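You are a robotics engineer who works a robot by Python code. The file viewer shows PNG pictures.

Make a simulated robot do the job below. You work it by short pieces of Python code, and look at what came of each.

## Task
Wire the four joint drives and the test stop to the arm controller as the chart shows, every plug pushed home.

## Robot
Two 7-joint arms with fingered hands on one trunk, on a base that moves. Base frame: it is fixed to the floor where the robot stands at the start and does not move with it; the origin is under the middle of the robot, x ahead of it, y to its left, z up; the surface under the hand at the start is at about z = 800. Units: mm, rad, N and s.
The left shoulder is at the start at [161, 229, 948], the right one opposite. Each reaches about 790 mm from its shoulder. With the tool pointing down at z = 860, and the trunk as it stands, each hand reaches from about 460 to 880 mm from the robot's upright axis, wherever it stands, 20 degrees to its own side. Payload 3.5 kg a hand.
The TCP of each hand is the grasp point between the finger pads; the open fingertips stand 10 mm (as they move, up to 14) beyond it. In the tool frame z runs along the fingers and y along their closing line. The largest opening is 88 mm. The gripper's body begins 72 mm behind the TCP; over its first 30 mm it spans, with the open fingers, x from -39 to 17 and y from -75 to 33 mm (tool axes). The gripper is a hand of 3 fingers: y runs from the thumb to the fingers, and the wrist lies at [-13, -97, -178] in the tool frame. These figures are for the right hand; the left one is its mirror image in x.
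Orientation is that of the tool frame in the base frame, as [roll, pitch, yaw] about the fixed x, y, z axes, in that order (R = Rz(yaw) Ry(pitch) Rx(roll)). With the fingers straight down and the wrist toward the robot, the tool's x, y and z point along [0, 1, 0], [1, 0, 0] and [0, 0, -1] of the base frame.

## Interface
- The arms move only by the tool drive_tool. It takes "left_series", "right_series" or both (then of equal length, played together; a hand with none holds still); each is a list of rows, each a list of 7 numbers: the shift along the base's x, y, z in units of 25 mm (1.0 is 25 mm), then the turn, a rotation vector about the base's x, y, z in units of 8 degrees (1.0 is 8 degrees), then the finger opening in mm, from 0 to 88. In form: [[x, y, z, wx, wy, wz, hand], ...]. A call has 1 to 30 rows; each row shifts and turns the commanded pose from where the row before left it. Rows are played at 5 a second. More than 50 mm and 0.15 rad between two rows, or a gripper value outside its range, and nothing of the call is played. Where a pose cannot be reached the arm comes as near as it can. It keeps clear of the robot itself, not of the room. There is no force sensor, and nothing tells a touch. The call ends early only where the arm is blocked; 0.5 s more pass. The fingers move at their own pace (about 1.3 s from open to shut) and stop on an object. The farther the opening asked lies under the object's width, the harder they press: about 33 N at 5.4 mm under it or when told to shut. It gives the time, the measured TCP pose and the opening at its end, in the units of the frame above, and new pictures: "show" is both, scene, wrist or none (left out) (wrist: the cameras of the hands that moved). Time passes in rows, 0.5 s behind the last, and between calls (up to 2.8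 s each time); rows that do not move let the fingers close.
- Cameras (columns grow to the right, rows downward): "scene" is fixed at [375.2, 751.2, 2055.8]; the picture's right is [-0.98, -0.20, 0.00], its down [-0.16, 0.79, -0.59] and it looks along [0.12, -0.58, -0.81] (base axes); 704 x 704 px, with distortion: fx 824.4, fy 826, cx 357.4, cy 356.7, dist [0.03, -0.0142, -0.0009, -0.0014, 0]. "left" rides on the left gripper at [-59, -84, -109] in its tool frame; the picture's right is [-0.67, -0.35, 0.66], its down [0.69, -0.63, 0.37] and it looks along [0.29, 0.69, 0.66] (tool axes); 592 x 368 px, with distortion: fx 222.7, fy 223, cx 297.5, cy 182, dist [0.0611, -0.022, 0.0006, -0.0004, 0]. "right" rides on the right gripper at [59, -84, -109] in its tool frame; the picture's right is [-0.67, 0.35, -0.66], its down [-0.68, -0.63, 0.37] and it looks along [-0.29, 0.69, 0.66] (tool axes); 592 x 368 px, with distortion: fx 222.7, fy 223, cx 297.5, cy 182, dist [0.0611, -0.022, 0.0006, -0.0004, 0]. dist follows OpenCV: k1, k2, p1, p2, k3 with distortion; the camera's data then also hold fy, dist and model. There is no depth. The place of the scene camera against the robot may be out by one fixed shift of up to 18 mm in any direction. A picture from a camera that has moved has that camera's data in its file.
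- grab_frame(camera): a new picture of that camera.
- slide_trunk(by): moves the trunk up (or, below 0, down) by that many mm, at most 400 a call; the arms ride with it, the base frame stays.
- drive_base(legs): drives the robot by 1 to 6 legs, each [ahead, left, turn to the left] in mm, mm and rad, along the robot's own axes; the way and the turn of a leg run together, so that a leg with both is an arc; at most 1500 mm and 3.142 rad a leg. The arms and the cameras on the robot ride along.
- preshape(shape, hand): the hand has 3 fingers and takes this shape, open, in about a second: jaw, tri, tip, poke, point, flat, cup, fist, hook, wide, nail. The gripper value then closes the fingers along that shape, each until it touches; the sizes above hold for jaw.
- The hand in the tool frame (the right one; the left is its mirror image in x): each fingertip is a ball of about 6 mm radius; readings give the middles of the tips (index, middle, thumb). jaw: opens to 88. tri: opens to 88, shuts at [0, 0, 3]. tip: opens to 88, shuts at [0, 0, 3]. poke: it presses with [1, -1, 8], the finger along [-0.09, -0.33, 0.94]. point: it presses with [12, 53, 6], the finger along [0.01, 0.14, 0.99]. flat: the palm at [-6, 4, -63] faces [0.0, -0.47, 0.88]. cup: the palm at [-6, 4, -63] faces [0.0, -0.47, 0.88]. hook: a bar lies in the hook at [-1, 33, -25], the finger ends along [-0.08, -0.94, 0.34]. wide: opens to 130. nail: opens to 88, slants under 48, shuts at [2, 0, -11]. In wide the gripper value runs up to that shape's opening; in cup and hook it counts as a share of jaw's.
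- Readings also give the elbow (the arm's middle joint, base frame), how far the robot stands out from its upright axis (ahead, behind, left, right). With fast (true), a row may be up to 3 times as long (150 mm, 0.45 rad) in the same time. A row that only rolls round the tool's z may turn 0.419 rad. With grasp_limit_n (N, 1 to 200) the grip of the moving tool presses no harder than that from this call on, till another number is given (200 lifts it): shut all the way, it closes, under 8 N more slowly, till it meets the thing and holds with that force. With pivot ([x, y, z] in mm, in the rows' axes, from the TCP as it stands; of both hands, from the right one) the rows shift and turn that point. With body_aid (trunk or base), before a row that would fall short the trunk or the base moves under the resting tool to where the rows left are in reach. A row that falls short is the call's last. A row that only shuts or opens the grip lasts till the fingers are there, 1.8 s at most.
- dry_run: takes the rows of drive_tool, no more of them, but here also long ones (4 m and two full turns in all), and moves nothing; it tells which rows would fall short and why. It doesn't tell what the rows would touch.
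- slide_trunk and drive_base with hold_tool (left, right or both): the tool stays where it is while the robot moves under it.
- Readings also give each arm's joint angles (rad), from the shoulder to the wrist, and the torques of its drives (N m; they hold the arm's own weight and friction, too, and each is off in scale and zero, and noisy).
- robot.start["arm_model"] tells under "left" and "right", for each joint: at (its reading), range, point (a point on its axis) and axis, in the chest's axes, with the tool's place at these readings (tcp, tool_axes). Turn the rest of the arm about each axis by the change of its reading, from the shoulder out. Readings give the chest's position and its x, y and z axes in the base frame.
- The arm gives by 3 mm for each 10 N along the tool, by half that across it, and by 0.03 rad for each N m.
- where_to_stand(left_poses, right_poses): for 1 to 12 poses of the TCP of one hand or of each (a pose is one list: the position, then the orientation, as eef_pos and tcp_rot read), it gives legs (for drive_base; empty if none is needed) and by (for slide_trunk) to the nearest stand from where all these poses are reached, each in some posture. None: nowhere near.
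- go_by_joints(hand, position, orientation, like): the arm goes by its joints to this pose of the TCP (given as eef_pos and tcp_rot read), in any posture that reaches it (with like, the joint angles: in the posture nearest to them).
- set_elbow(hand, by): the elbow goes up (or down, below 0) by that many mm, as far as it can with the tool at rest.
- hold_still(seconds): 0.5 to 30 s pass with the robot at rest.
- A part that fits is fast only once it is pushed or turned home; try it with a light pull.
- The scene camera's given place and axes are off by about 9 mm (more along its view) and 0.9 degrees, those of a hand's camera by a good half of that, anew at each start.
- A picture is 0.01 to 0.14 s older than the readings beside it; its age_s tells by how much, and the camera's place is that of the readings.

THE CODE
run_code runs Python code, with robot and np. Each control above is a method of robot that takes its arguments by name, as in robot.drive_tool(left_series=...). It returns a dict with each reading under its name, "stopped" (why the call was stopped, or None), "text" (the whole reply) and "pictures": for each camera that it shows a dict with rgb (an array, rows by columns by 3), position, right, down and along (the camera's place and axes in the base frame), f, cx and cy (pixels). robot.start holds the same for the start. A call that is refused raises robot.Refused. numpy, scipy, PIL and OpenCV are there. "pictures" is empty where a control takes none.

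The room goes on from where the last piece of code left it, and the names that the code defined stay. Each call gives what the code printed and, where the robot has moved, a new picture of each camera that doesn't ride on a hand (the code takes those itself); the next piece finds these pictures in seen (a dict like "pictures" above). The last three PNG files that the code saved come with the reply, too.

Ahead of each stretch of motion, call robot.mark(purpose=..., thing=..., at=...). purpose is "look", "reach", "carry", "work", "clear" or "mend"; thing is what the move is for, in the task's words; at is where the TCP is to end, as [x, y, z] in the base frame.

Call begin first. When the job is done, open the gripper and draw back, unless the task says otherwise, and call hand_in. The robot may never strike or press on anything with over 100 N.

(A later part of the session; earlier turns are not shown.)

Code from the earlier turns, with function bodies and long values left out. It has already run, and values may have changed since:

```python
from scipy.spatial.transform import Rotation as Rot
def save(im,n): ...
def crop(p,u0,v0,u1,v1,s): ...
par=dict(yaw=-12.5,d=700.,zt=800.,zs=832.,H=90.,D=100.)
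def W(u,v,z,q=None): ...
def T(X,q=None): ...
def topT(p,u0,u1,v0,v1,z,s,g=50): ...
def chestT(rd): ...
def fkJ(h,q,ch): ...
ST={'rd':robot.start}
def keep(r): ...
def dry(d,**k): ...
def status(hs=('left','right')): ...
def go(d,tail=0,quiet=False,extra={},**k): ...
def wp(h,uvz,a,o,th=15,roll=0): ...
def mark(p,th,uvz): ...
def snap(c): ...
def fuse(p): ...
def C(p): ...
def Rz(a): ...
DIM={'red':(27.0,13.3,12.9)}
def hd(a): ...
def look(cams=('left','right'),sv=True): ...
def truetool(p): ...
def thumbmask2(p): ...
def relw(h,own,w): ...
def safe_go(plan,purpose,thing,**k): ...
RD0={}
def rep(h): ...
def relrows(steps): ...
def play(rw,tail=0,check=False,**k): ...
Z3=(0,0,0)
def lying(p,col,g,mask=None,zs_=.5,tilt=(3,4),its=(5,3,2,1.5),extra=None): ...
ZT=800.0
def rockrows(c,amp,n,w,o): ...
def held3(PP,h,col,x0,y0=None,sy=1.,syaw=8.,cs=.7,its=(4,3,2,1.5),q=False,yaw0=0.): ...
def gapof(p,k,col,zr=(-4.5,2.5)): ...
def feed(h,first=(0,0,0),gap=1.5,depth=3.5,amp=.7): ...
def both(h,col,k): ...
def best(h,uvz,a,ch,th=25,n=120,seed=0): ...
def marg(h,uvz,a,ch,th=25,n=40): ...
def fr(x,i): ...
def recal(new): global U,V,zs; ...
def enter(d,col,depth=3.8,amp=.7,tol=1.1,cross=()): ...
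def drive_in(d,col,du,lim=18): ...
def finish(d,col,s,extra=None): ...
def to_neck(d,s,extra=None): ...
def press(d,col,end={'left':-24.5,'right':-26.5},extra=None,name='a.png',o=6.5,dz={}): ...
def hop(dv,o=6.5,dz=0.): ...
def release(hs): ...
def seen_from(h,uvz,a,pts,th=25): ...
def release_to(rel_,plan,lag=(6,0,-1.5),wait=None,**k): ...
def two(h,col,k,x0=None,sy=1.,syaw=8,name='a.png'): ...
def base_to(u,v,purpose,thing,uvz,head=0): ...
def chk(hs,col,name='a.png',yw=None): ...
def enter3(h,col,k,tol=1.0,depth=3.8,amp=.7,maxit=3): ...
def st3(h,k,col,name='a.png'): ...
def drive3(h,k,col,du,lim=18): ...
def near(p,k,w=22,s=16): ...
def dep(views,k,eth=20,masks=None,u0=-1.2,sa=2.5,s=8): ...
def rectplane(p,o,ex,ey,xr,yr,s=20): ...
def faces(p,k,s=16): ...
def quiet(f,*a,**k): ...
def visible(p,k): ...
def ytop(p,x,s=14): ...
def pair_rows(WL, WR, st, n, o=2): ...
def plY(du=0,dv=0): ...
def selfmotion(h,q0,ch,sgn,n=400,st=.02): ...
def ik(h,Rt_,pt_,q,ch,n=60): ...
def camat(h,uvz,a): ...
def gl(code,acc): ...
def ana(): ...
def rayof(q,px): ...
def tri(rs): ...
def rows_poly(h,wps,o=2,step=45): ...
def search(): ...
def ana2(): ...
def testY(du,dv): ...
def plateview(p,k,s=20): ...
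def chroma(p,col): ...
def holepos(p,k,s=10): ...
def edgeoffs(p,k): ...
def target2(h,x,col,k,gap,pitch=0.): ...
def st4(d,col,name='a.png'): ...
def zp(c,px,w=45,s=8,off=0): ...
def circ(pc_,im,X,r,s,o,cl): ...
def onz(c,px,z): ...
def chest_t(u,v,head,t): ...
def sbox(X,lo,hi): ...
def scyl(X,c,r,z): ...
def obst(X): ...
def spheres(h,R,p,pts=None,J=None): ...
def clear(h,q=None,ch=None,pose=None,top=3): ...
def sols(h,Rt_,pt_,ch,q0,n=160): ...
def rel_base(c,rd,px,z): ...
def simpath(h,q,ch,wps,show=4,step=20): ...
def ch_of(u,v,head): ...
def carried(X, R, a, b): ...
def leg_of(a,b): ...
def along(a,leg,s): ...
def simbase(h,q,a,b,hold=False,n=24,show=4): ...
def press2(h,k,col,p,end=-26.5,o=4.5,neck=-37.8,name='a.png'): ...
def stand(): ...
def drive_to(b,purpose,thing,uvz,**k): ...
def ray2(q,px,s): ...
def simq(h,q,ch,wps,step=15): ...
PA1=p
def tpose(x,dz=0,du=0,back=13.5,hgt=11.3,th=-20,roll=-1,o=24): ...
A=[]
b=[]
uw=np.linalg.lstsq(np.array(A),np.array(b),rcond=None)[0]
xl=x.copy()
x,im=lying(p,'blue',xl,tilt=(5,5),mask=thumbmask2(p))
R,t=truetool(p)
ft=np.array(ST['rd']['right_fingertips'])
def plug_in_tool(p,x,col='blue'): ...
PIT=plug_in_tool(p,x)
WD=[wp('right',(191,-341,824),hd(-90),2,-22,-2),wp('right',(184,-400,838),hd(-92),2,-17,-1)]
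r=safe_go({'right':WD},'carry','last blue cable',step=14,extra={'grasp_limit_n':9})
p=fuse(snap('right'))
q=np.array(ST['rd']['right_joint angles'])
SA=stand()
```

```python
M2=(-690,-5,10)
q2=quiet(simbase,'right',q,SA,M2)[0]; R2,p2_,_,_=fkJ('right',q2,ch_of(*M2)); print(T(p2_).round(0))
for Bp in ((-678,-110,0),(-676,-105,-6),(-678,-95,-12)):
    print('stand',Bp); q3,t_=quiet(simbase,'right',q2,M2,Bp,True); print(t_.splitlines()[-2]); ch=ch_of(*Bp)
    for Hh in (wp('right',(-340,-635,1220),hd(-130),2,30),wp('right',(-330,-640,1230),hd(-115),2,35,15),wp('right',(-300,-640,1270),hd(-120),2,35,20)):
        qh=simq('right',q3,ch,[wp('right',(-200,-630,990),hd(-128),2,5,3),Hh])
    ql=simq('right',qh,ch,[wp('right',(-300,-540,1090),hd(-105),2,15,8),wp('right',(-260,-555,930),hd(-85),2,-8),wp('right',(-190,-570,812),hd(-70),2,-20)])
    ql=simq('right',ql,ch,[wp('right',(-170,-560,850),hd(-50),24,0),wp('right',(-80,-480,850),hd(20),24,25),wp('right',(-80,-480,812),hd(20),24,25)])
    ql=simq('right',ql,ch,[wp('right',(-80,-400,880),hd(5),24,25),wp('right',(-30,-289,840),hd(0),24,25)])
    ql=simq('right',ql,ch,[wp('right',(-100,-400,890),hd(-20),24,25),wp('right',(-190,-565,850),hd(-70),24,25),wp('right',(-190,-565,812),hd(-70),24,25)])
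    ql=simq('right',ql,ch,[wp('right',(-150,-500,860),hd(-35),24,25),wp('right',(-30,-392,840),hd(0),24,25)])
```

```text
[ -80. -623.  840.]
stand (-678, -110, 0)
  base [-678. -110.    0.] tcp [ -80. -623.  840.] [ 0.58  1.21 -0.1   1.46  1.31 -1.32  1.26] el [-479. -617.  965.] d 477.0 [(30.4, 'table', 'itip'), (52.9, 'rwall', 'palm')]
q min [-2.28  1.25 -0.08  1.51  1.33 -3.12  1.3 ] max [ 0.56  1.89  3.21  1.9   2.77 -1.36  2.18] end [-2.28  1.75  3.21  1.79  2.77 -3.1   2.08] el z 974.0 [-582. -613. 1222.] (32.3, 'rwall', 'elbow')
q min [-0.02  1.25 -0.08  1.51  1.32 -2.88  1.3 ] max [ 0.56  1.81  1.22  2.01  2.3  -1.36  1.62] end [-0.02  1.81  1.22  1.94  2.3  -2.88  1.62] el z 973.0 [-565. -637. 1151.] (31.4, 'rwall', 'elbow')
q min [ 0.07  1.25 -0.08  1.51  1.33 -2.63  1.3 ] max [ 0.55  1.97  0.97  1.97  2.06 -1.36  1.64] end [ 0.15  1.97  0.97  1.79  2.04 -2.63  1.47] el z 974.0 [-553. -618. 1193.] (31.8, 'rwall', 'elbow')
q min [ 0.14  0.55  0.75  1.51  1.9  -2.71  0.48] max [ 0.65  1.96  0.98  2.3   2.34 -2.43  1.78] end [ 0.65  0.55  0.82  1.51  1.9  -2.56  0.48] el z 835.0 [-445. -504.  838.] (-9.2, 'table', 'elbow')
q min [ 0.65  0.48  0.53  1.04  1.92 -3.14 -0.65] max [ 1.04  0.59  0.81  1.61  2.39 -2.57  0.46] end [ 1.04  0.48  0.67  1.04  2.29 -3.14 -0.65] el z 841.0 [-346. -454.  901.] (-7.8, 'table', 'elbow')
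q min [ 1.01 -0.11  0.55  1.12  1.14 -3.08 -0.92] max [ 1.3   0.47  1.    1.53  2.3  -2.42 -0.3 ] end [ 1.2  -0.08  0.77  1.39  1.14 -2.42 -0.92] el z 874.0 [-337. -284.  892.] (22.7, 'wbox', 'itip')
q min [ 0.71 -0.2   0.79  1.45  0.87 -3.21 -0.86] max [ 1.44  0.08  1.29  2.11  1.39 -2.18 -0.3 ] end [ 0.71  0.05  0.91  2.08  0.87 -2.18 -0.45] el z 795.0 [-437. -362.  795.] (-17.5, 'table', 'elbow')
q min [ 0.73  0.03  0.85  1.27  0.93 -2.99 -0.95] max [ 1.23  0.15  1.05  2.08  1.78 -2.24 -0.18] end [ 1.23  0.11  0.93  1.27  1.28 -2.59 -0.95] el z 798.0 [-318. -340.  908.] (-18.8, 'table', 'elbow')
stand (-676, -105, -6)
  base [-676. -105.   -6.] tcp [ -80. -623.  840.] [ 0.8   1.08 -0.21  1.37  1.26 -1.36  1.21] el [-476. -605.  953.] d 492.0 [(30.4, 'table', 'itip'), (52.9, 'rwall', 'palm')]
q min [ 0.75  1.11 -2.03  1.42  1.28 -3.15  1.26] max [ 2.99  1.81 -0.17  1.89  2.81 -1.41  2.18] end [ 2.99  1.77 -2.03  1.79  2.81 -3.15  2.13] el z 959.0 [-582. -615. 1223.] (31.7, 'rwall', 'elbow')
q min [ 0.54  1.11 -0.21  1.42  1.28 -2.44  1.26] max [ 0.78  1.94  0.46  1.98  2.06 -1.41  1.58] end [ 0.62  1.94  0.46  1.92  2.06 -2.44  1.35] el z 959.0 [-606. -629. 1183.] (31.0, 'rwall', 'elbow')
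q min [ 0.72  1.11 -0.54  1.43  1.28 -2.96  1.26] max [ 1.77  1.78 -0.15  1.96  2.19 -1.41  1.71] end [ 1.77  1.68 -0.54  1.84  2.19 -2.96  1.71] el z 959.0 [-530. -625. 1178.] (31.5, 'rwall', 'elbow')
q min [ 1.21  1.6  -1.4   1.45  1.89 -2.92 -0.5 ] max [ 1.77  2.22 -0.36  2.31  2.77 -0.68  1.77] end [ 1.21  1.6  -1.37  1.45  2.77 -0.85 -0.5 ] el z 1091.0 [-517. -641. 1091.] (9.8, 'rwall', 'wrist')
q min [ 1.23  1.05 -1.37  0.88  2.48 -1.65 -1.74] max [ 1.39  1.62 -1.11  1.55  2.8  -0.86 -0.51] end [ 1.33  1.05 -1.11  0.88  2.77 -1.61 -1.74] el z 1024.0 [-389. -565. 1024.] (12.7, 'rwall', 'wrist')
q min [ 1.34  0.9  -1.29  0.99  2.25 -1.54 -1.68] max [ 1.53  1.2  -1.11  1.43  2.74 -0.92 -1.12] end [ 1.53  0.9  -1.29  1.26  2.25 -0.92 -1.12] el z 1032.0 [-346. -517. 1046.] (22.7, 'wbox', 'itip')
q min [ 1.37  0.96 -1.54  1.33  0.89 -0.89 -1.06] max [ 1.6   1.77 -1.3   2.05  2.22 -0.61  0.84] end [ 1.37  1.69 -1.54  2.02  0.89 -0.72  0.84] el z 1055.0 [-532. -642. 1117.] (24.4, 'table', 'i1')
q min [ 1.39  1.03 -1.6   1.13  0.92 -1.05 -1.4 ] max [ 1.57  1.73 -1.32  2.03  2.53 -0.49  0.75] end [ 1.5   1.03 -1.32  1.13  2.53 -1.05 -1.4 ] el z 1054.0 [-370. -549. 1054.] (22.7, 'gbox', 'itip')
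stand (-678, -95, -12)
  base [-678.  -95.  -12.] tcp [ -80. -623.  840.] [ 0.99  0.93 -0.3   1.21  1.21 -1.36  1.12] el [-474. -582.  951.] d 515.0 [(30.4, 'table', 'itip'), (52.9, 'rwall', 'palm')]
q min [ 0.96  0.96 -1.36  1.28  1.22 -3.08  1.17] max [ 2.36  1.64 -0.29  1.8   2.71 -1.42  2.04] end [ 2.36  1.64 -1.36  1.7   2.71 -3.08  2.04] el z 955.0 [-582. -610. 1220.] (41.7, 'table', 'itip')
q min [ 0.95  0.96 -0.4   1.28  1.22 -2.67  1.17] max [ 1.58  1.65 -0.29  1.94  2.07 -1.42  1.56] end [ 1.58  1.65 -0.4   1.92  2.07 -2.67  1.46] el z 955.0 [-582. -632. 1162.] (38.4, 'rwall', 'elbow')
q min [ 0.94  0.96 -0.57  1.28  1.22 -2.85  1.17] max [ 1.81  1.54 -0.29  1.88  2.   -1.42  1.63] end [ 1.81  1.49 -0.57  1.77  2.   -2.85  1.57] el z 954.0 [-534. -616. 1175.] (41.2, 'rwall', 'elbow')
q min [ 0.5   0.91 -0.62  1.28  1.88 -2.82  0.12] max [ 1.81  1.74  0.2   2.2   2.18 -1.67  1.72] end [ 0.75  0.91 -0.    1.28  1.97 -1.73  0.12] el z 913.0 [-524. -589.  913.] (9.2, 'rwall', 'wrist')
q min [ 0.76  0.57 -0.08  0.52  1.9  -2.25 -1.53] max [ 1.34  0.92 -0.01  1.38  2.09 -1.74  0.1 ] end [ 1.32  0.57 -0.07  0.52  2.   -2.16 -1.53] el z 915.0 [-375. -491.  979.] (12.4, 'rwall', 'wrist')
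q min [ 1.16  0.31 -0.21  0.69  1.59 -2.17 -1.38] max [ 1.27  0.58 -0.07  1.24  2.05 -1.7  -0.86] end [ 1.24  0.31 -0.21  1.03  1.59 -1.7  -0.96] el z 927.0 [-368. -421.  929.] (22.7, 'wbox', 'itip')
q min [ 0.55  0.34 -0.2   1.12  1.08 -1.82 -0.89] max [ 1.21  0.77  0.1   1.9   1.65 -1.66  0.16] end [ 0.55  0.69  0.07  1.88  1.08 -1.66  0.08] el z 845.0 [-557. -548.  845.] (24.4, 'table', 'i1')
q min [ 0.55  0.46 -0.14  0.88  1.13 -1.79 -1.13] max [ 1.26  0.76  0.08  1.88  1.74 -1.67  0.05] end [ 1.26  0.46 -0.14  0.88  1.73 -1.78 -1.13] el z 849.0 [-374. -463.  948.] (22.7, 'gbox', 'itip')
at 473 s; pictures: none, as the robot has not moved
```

```python
def past(u,v,z,a):
    hh=z-807; s=np.sqrt(hh*hh+2*a*hh); L=595
    if s<L: span=a*np.arcsinh(s/a)+L-s
    else: span=2*a*np.arcsinh(np.sqrt(L*L-hh*hh)/2/a)
    D=np.hypot(u-100,v+423); t=D-span; return round(t), (np.array([100,-423])+t*np.array([u-100,v+423])/D).round(0).tolist(), round(np.degrees(np.arctan2(-423-v,100-u)))
for X in ((-400,-630,840),(-450,-630,1050),(-480,-630,1100),(-500,-630,1050),(-430,-640,1150)): print(X,[past(*X,a) for a in (150,400)])
for Bp in ((-860,80,0),(-820,130,-6)):
    q3,t_=quiet(simbase,'right',q,SA,Bp,False,24,3); print(t_); ch=ch_of(*Bp); R3,p3,_,_=fkJ('right',q3,ch)
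    for Hh in (wp('right',(-470,-635,1090),hd(-140),2,10),wp('right',(-470,-635,1090),hd(-140),2,15,15),wp('right',(-470,-635,1090),hd(-145),2,0,20)):
        qh=simq('right',q3,ch,[Hh])
        ql=simq('right',qh,ch,[wp('right',(-420,-520,1000),hd(-110),2,-5),wp('right',(-370,-400,930),hd(-80),2,-15)])
```

```text
(-400, -630, 840) [(-47, [143.0, -405.0], 22), (-49, [146.0, -404.0], 22)]
(-450, -630, 1050) [(113, [-6.0, -463.0], 21), (75, [30.0, -449.0], 21)]
(-480, -630, 1100) [(176, [-66.0, -482.0], 20), (128, [-21.0, -466.0], 20)]
(-500, -630, 1050) [(160, [-52.0, -475.0], 19), (122, [-15.0, -463.0], 19)]
(-430, -640, 1150) [(168, [-56.0, -487.0], 22), (112, [-4.0, -466.0], 22)]
  base [-711. -228.   40.] tcp [ 127. -455.  840.]  el [-260. -541.  989.] d 538.0 [(30.4, 'table', 'itip'), (31.6, 'gbox', 'ttip')]
  base [-745. -191.   34.] tcp [  66. -501.  840.]  el [-328. -548.  989.] d 538.0 [(30.4, 'table', 'itip'), (72.3, 'gcyl', 'cam')]
  base [-775. -152.   29.] tcp [   1. -541.  840.]  el [-396. -548.  989.] d 538.0 [(30.4, 'table', 'itip'), (105.9, 'rwall', 'wrist')]
  base [-801. -109.   23.] tcp [ -68. -574.  840.]  el [-463. -542.  989.] d 538.0 [(30.4, 'table', 'itip'), (83.2, 'rwall', 'wrist')]
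  base [-823.  -64.   17.] tcp [-140. -600.  840.]  el [-530. -529.  989.] d 538.0 [(30.4, 'table', 'itip'), (67.9, 'rwall', 'wrist')]
  base [-840.  -18.   11.] tcp [-214. -619.  840.]  el [-595. -509.  989.] d 538.0 [(30.4, 'table', 'itip'), (55.9, 'rwall', 'palm')]
  base [-853.   31.    6.] tcp [-290. -631.  840.]  el [-658. -483.  989.] d 538.0 [(30.4, 'table', 'itip'), (46.5, 'rwall', 'palm')]
  base [-860.   80.    0.] tcp [-367. -634.  840.]  el [-718. -450.  989.] d 538.0 [(30.4, 'table', 'itip'), (45.1, 'rwall', 'palm')]
   worst [(18.9, 'gbox', 't2')]

q min [-0.13  1.36  0.25  1.08  1.56 -1.96  0.79] max [ 0.26  1.75  0.87  1.26  1.74 -1.18  1.04] end [-0.13  1.75  0.87  1.22  1.74 -1.96  1.04] el z 998.0 [-749. -454. 1124.] (43.6, 'table', 'itip')
q min [-0.13  1.34  0.38  1.27  1.76 -1.95  0.44] max [ 0.27  1.71  0.89  1.62  2.11 -1.6   1.04] end [ 0.27  1.34  0.38  1.61  2.11 -1.6   0.44] el z 996.0 [-723. -453.  996.] (76.3, 'rwall', 'palm')
q min [-0.28  1.36  0.25  1.09  1.42 -1.85  0.8 ] max [ 0.25  1.6   1.03  1.54  1.54 -1.16  1.14] end [-0.28  1.6   1.03  1.54  1.42 -1.85  1.13] el z 998.0 [-778. -462. 1091.] (43.8, 'table', 'ttip')
q min [-0.28  1.46  0.32  1.55  1.45 -1.83  0.36] max [ 0.19  1.59  1.03  1.61  2.17 -1.44  1.11] end [ 0.19  1.46  0.32  1.6   2.17 -1.44  0.36] el z 1027.0 [-733. -459. 1027.] (82.1, 'rwall', 'itip')
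q min [-0.34  1.36  0.26  1.1   1.38 -1.69  0.8 ] max [ 0.24  1.49  1.14  1.61  1.54 -1.15  1.2 ] end [-0.34  1.49  1.14  1.61  1.38 -1.69  1.2 ] el z 997.0 [-802. -463. 1067.] (43.7, 'table', 'ttip')
q min [-0.34  1.48  0.28  1.58  1.41 -1.68  0.28] max [ 0.12  1.56  1.14  1.61  2.23 -1.31  1.17] end [ 0.12  1.55  0.28  1.6   2.23 -1.31  0.28] el z 1055.0 [-739. -461. 1055.] (81.7, 'rwall', 'i1')
  base [-710. -221.   39.] tcp [ 124. -459.  840.]  el [-263. -540.  989.] d 538.0 [(30.4, 'table', 'itip'), (34.7, 'gcyl', 'cam')]
  base [-743. -178.   33.] tcp [  60. -509.  840.]  el [-335. -545.  989.] d 538.0 [(30.4, 'table', 'itip'), (78.3, 'gcyl', 'cam')]
  base [-770. -132.   26.] tcp [ -10. -551.  840.]  el [-406. -543.  989.] d 538.0 [(30.4, 'table', 'itip'), (100.0, 'rwall', 'wrist')]
  base [-792.  -82.   20.] tcp [ -84. -585.  840.]  el [-477. -532.  989.] d 538.0 [(30.4, 'table', 'itip'), (78.2, 'rwall', 'wrist')]
  base [-808.  -31.   13.] tcp [-162. -610.  840.]  el [-546. -513.  989.] d 538.0 [(30.4, 'table', 'itip'), (64.3, 'rwall', 'palm')]
  base [-818.   22.    7.] tcp [-241. -627.  840.]  el [-612. -487.  989.] d 538.0 [(30.4, 'table', 'itip'), (50.0, 'rwall', 'palm')]
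  base [-822.   76.    0.] tcp [-323. -634.  840.]  el [-675. -453.  989.] d 538.0 [(30.4, 'table', 'itip'), (45.3, 'rwall', 'palm')]
  base [-820.  130.   -6.] tcp [-404. -632.  840.]  el [-734. -412.  989.] d 538.0 [(30.4, 'table', 'itip'), (50.0, 'rwall', 'palm')]
   worst [(19.2, 'gbox', 't2')]

q min [ 0.17  1.36  0.24  1.05  1.56 -1.65  0.78] max [ 0.28  1.91  0.37  1.15  1.88 -1.18  0.88] end [ 0.21  1.91  0.28  1.05  1.88 -1.65  0.8 ] el z 998.0 [-741. -402. 1162.] (44.4, 'table', 'itip')
q min [ 0.21  1.26  0.33  1.1   1.79 -1.82  0.39] max [ 0.44  1.82  0.62  1.51  2.14 -1.74  0.82] end [ 0.44  1.26  0.33  1.51  2.14 -1.78  0.39] el z 978.0 [-707. -406.  978.] (76.3, 'rwall', 'palm')
q min [-0.13  1.36  0.25  1.08  1.41 -1.65  0.79] max [ 0.26  1.67  0.83  1.4   1.54 -1.16  1.  ] end [-0.13  1.67  0.83  1.4   1.41 -1.65  0.96] el z 998.0 [-773. -417. 1103.] (44.5, 'table', 'ttip')
q min [-0.13  1.45  0.19  1.4   1.45 -1.65  0.24] max [ 0.35  1.66  0.83  1.5   2.25 -1.49  0.93] end [ 0.35  1.45  0.19  1.5   2.25 -1.51  0.24] el z 1027.0 [-728. -418. 1027.] (82.1, 'rwall', 'itip')
q min [-0.2   1.36  0.26  1.09  1.39 -1.53  0.79] max [ 0.25  1.56  0.98  1.45  1.55 -1.15  1.04] end [-0.2   1.56  0.98  1.45  1.39 -1.53  1.03] el z 997.0 [-794. -419. 1077.] (44.4, 'table', 'ttip')
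q min [-0.2   1.54  0.12  1.43  1.43 -1.53  0.17] max [ 0.32  1.62  0.98  1.5   2.31 -1.37  0.99] end [ 0.32  1.54  0.12  1.5   2.31 -1.39  0.17] el z 1050.0 [-733. -420. 1050.] (81.7, 'rwall', 'i1')
at 473 s; pictures: none, as the robot has not moved
```

```python
M1=(-696,-185,34); Bp=(-850,95,-1.5)
simbase('right',q,SA,M1,show=8); simbase('right',q,M1,Bp,show=4); simbase('left',np.array(ST['rd']['left_joint angles']),M1,Bp,show=12)
legs=[leg_of(SA,M1).tolist(),leg_of(M1,Bp).tolist()]; print(np.round(legs,3))
mark('carry','last blue cable',(-375,-630,837))
r=keep(robot.drive_base(legs=legs)); print(np.round(stand(),1)); status(); print(r['right_fingertips'])
d=look(); ps=snap('scene'); save(crop(ps,230,60,704,400,3),'c.png')
```

```text
base [-683. -236.   42.] tcp [ 162. -437.  840.]  el [-222. -535.  989.] d 538.0 [(27.3, 'gbox', 't2'), (30.4, 'gcyl', 'cam')]
  base [-690. -211.   38.] tcp [ 138. -470.  840.]  el [-252. -541.  989.] d 538.0 [(30.4, 'table', 'itip'), (38.5, 'gcyl', 'cam')]
  base [-696. -185.   34.] tcp [ 112. -501.  840.]  el [-281. -545.  989.] d 538.0 [(30.4, 'table', 'itip'), (56.1, 'gcyl', 'cam')]
   worst [(24.4, 'wall', 'i2')]
  base [-733. -146.   28.] tcp [  38. -544.  840.]  el [-358. -547.  989.] d 538.0 [(30.4, 'table', 'itip'), (101.9, 'gbox', 'cam')]
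  base [-766. -103.   22.] tcp [ -40. -578.  840.]  el [-434. -540.  989.] d 538.0 [(30.4, 'table', 'itip'), (80.6, 'rwall', 'wrist')]
  base [-795.  -57.   16.] tcp [-121. -605.  840.]  el [-510. -526.  989.] d 538.0 [(30.4, 'table', 'itip'), (65.6, 'rwall', 'wrist')]
  base [-818.   -8.   10.] tcp [-205. -623.  840.]  el [-583. -504.  989.] d 538.0 [(30.4, 'table', 'itip'), (53.0, 'rwall', 'palm')]
  base [-837.   43.    4.] tcp [-290. -632.  840.]  el [-654. -475.  989.] d 538.0 [(30.4, 'table', 'itip'), (46.0, 'rwall', 'palm')]
  base [-850.   95.   -2.] tcp [-375. -632.  840.]  el [-721. -439.  989.] d 538.0 [(30.4, 'table', 'itip'), (48.0, 'rwall', 'palm')]
   worst [(30.4, 'table', 'itip')]
  base [-795.  -57.   16.] tcp [-287.  189.  950.]  el [-590.  445. 1053.] d 395.0 [(141.6, 'table', 'ttip'), (281.1, 'row', 'itip')]
  base [-850.   95.   -2.] tcp [-291.  175.  950.]  el [-501.  511. 1053.] d 395.0 [(141.6, 'table', 'ttip'), (289.5, 'row', 'ttip')]
   worst [(141.6, 'table', 'ttip')]
[[ 31.39  72.53  -0.21]
 [-70.62 316.95  -0.62]]
[-853.3   94.9   -0.4]
left T [-292.3  183.3  949.7] open 22.1 elbow [-512.  516. 1054.] q [ 1.42  1.07 -0.87  1.87  1.87 -1.21 -0.29]
right T [-361.8 -625.3  836.8] open 10.0 elbow [-716. -435.  988.] q [ 0.3   1.33  0.23  1.04  1.55 -1.15  0.75]
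[[1.5, 11.3, 3.8], [-6.8, -2.1, -45.8], [1.1, -12.2, 2.7]]
at 477 s; pictures: scene, left.png, right.png, c.png
```

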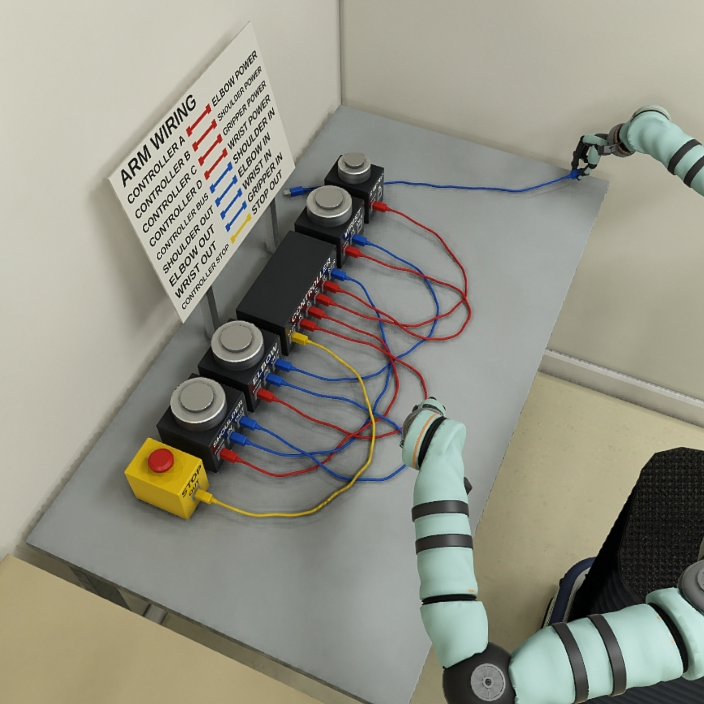

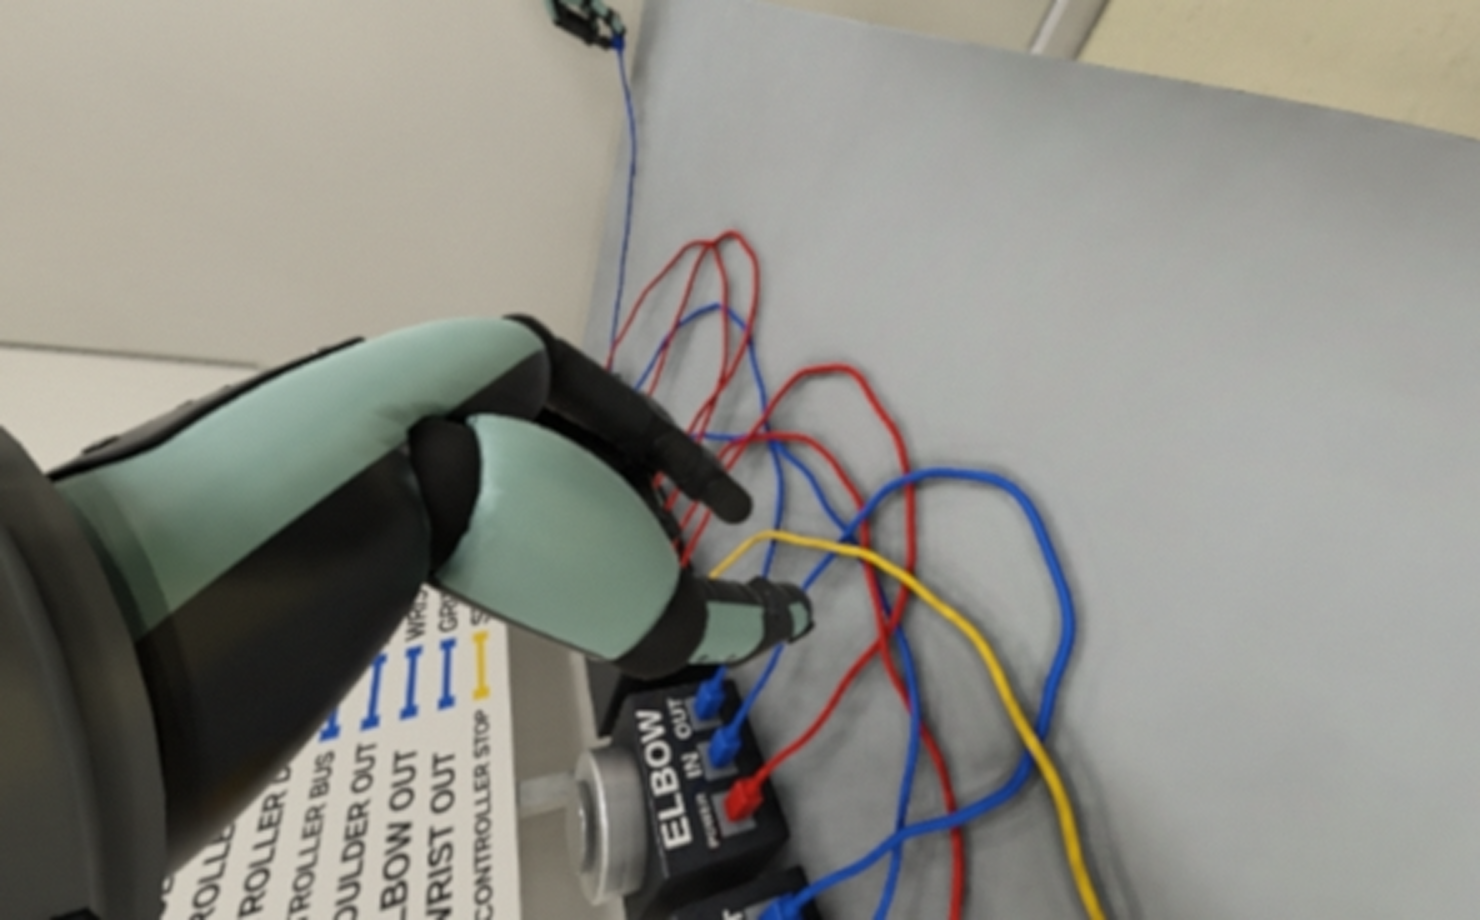

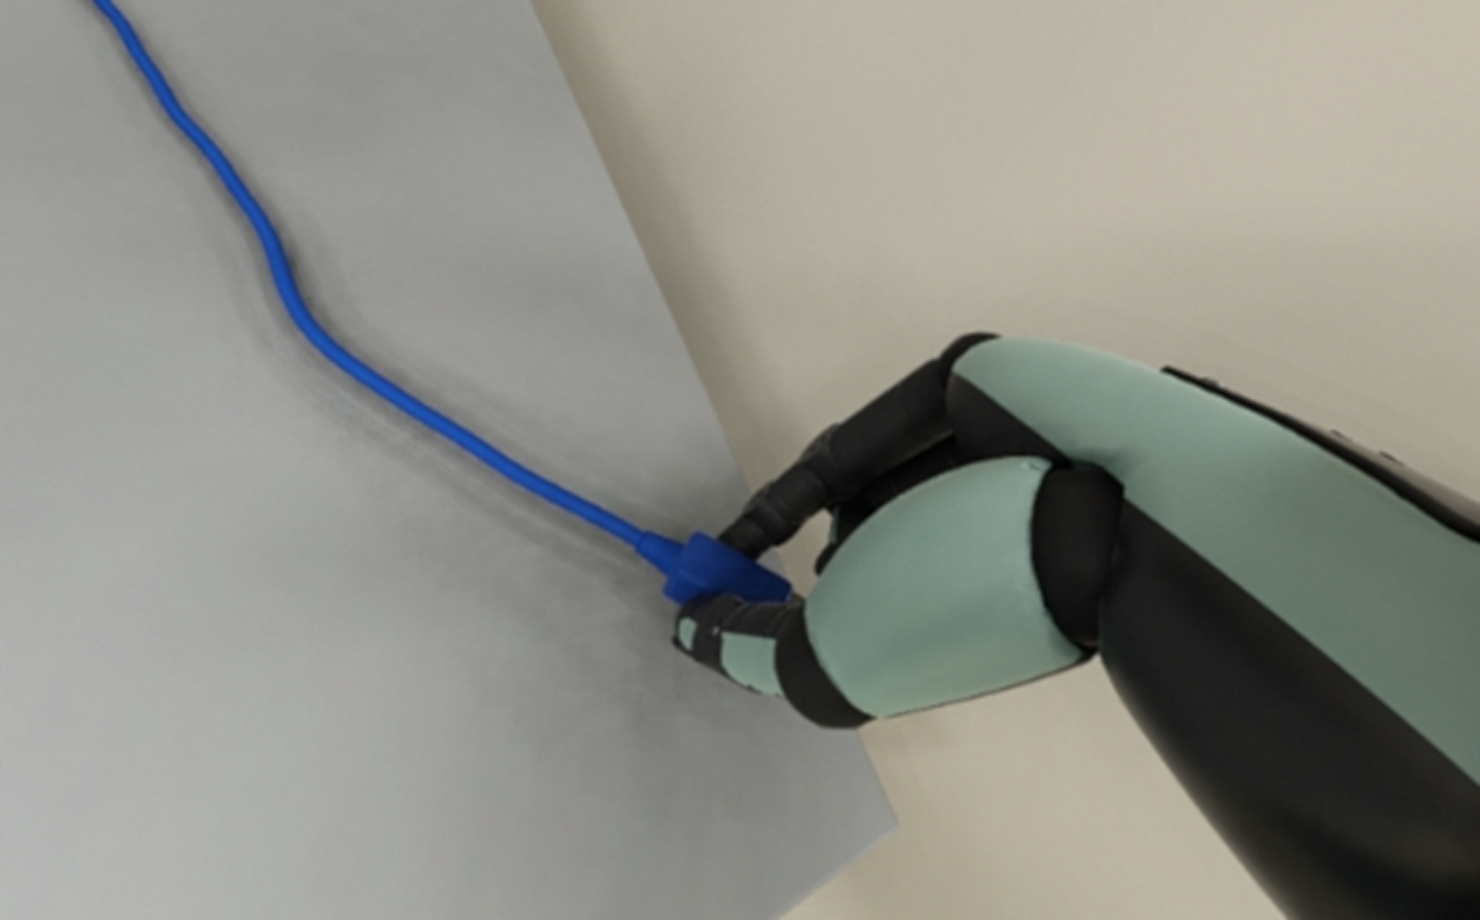

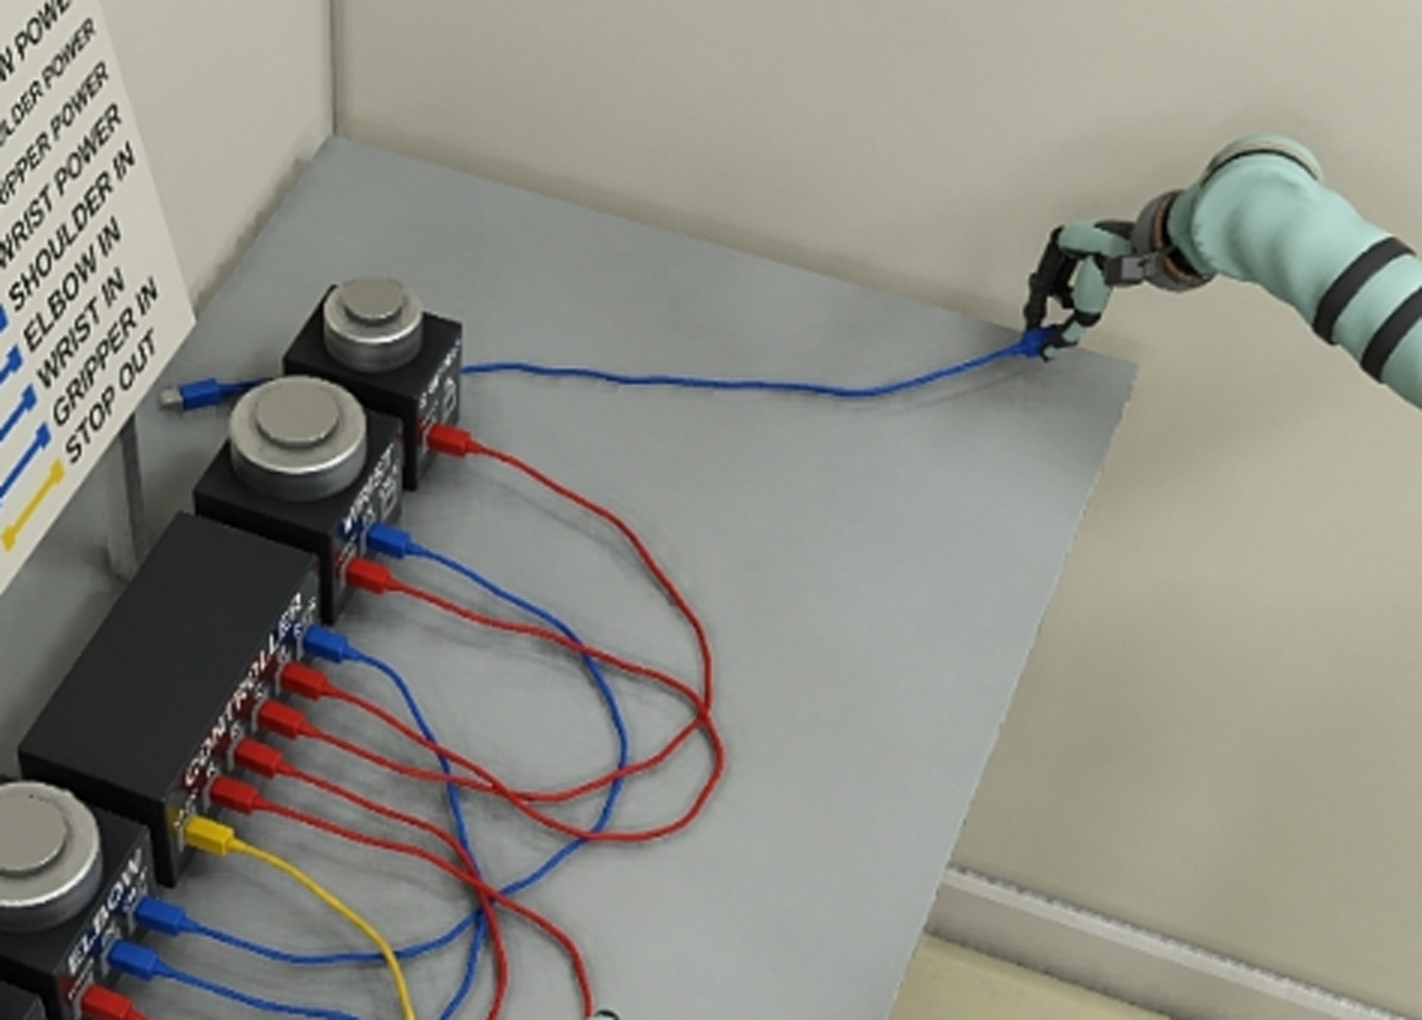

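```python
pf=fuse(snap('scene')); save(topT(C(pf),-450,240,-680,-180,804,1.5),'a.png')
q=np.array(ST['rd']['right_joint angles']); ch=chestT(ST['rd'])
H1=wp('right',(-450,-636,980),hd(-143),2,0,12); H2=wp('right',(-495,-636,1110),hd(-145),2,12,20)
simq('right',q,ch,[H1]); qh=simq('right',q,ch,[H1,H2]); ql=simq('right',qh,ch,[wp('right',(-430,-520,1000),hd(-110),2,-5,6),wp('right',(-370,-400,930),hd(-80),2,-15)])
dry({'right':[H1,H2,wp('right',(-430,-520,1000),hd(-110),2,-5,6),wp('right',(-370,-400,930),hd(-80),2,-15)]})
r=safe_go({'right':[H1]},'carry','last blue cable',step=24)
print(r['right_fingertips']); ps=snap('scene'); save(crop(ps,230,20,704,360,3),'b.png'); d=look(('right',))
```

```text
q min [-0.34  1.36  0.26  1.1   1.35 -1.42  0.81] max [ 0.23  1.48  0.86  1.52  1.54 -1.15  1.13] end [-0.34  1.46  0.86  1.52  1.35 -1.42  1.13] el z 999.0 [-800. -449. 1053.] (44.2, 'table', 'ttip')
q min [-0.42  1.36  0.26  1.1   1.35 -1.83  0.8 ] max [ 0.22  1.54  1.21  1.6   1.54 -1.15  1.18] end [-0.42  1.54  1.21  1.59  1.36 -1.83  1.18] el z 999.0 [-798. -448. 1087.] (43.1, 'table', 'ttip')
q min [-0.41  1.42  0.31  1.57  1.38 -1.81  0.27] max [ 0.13  1.53  1.21  1.66  2.23 -1.36  1.15] end [ 0.13  1.52  0.31  1.57  2.23 -1.36  0.27] el z 1043.0 [-737. -448. 1046.] (79.9, 'rwall', 'itip')
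21 rows: every row is in reach
right fingertips at the last pose, as now bent (base frame): [[220.0, -460.0, 927.0], [206.0, -480.0, 973.0], [197.0, -459.0, 928.0]]
right T [-450.5 -636.3  981.3] open 10.7 elbow [-803. -447. 1049.] q [-0.33  1.44  0.89  1.53  1.36 -1.44  1.12]
  err right [-0.5 -0.3  1.3] [ 0.4 -0.2  0.4]
[[1.2, 10.2, 2.8], [-7.4, -2.4, -48.2], [-0.3, -12.2, 1.6]]
at 479 s; pictures: scene, a.png, b.png, right.png
```

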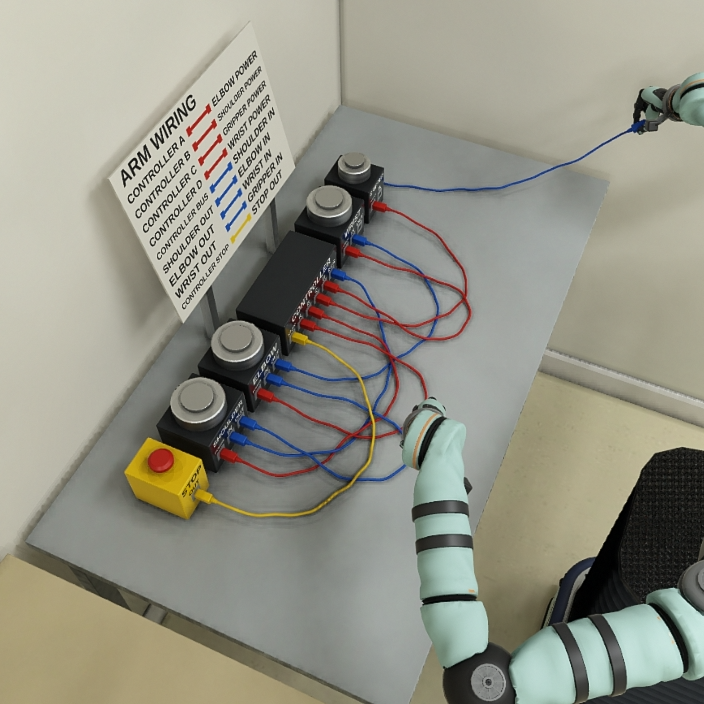

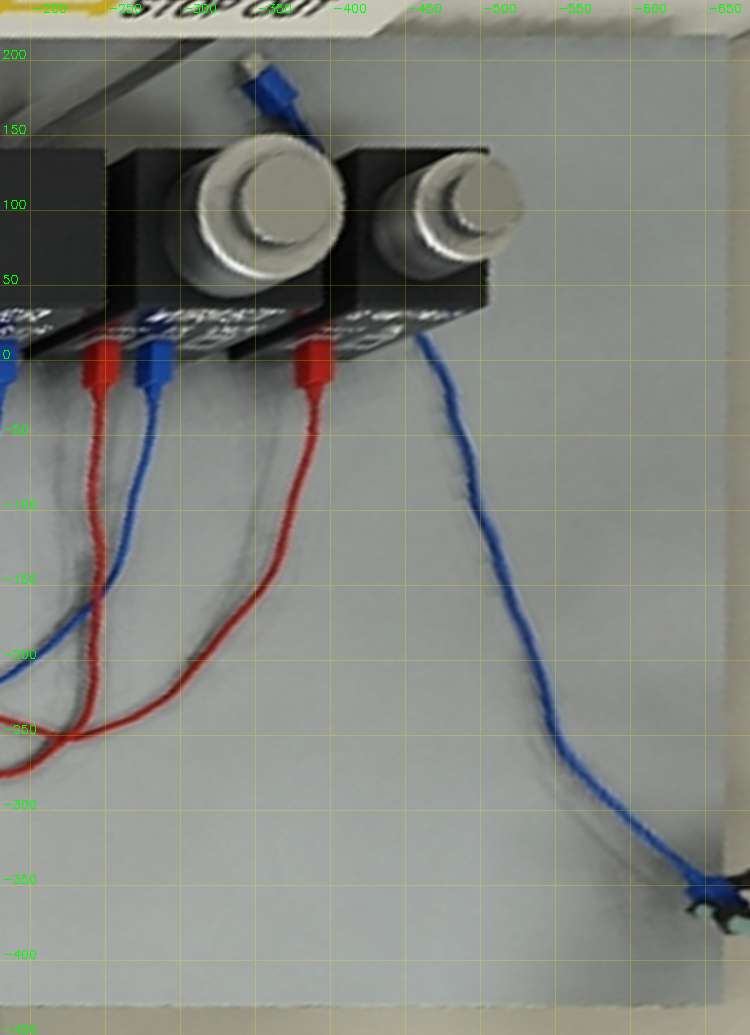

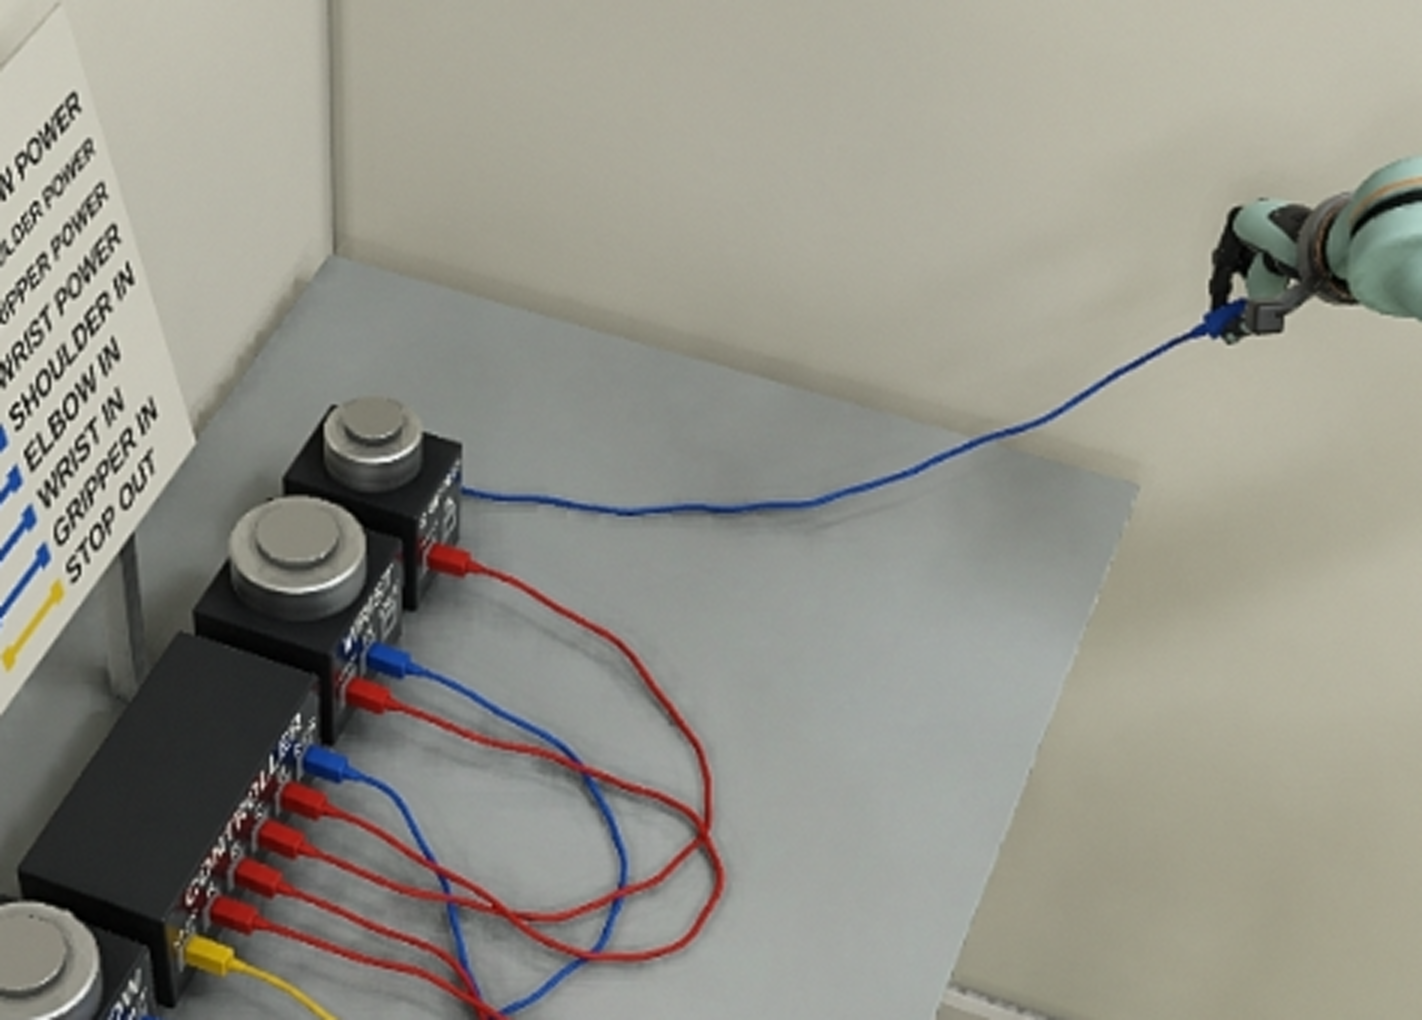

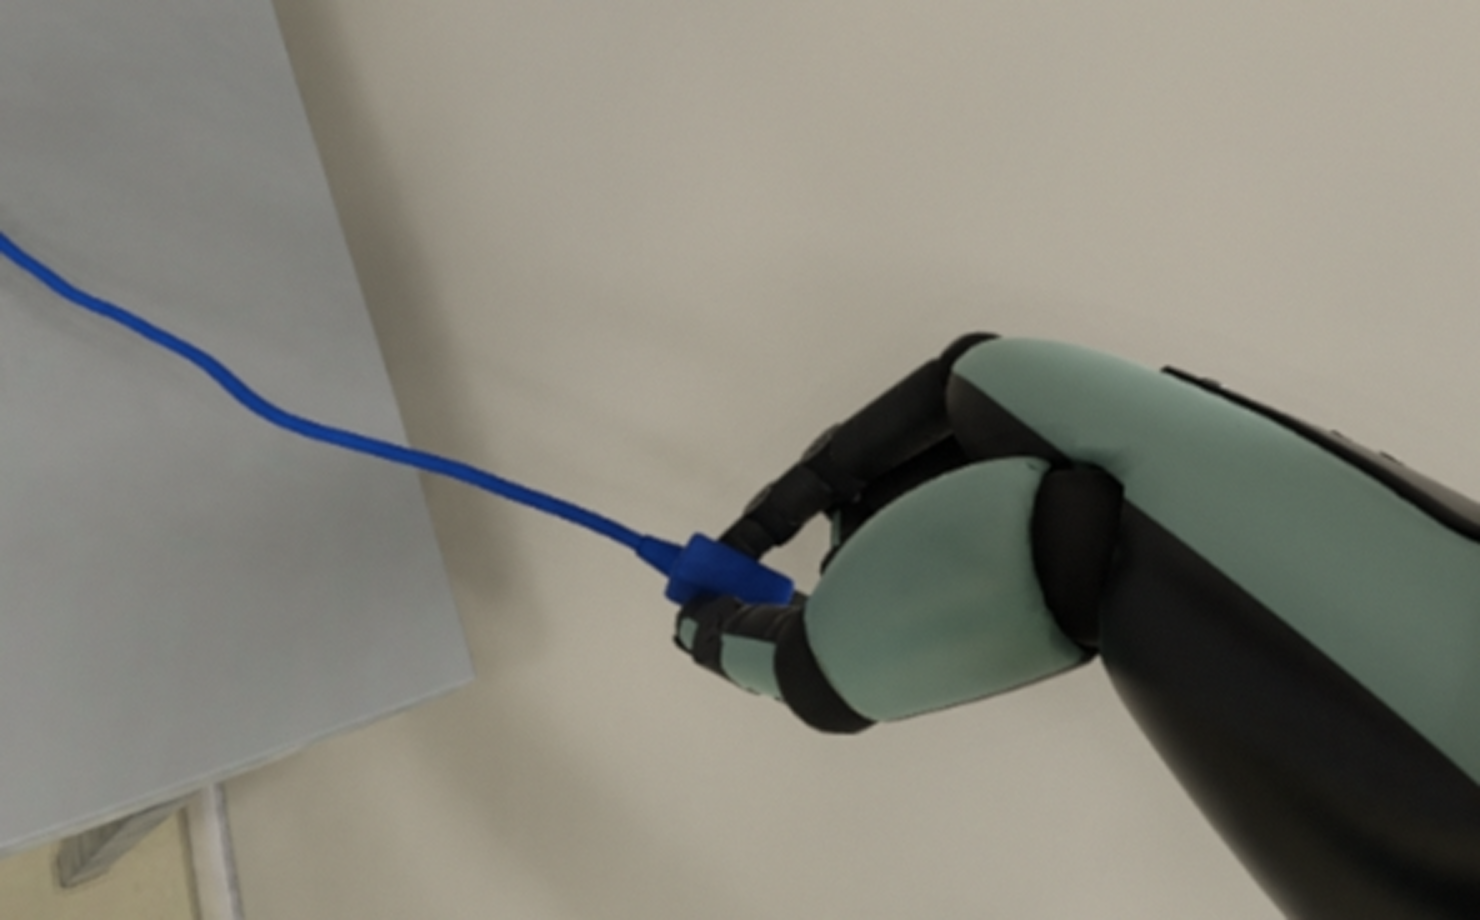

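```python
r=safe_go({'right':[H2]},'carry','last blue cable',step=24)
print(r['right_fingertips']); ps=snap('scene'); save(crop(ps,230,20,704,360,3),'b.png'); save(topT(C(fuse(ps)),-200,120,-640,-330,807,4),'a.png'); d=look(('right',))
```

```text
right T [-494.5 -634.3 1110. ] open 9.0 elbow [-798. -448. 1082.] q [-0.38  1.53  1.21  1.62  1.35 -1.87  1.19]
  err right [0.5 1.7 0. ] [-0.4  0.3 -0.3]
[[1.2, 10.2, 2.8], [-6.7, -2.6, -46.7], [0.5, -12.7, 3.2]]
at 482 s; pictures: scene, b.png, a.png, right.png
```

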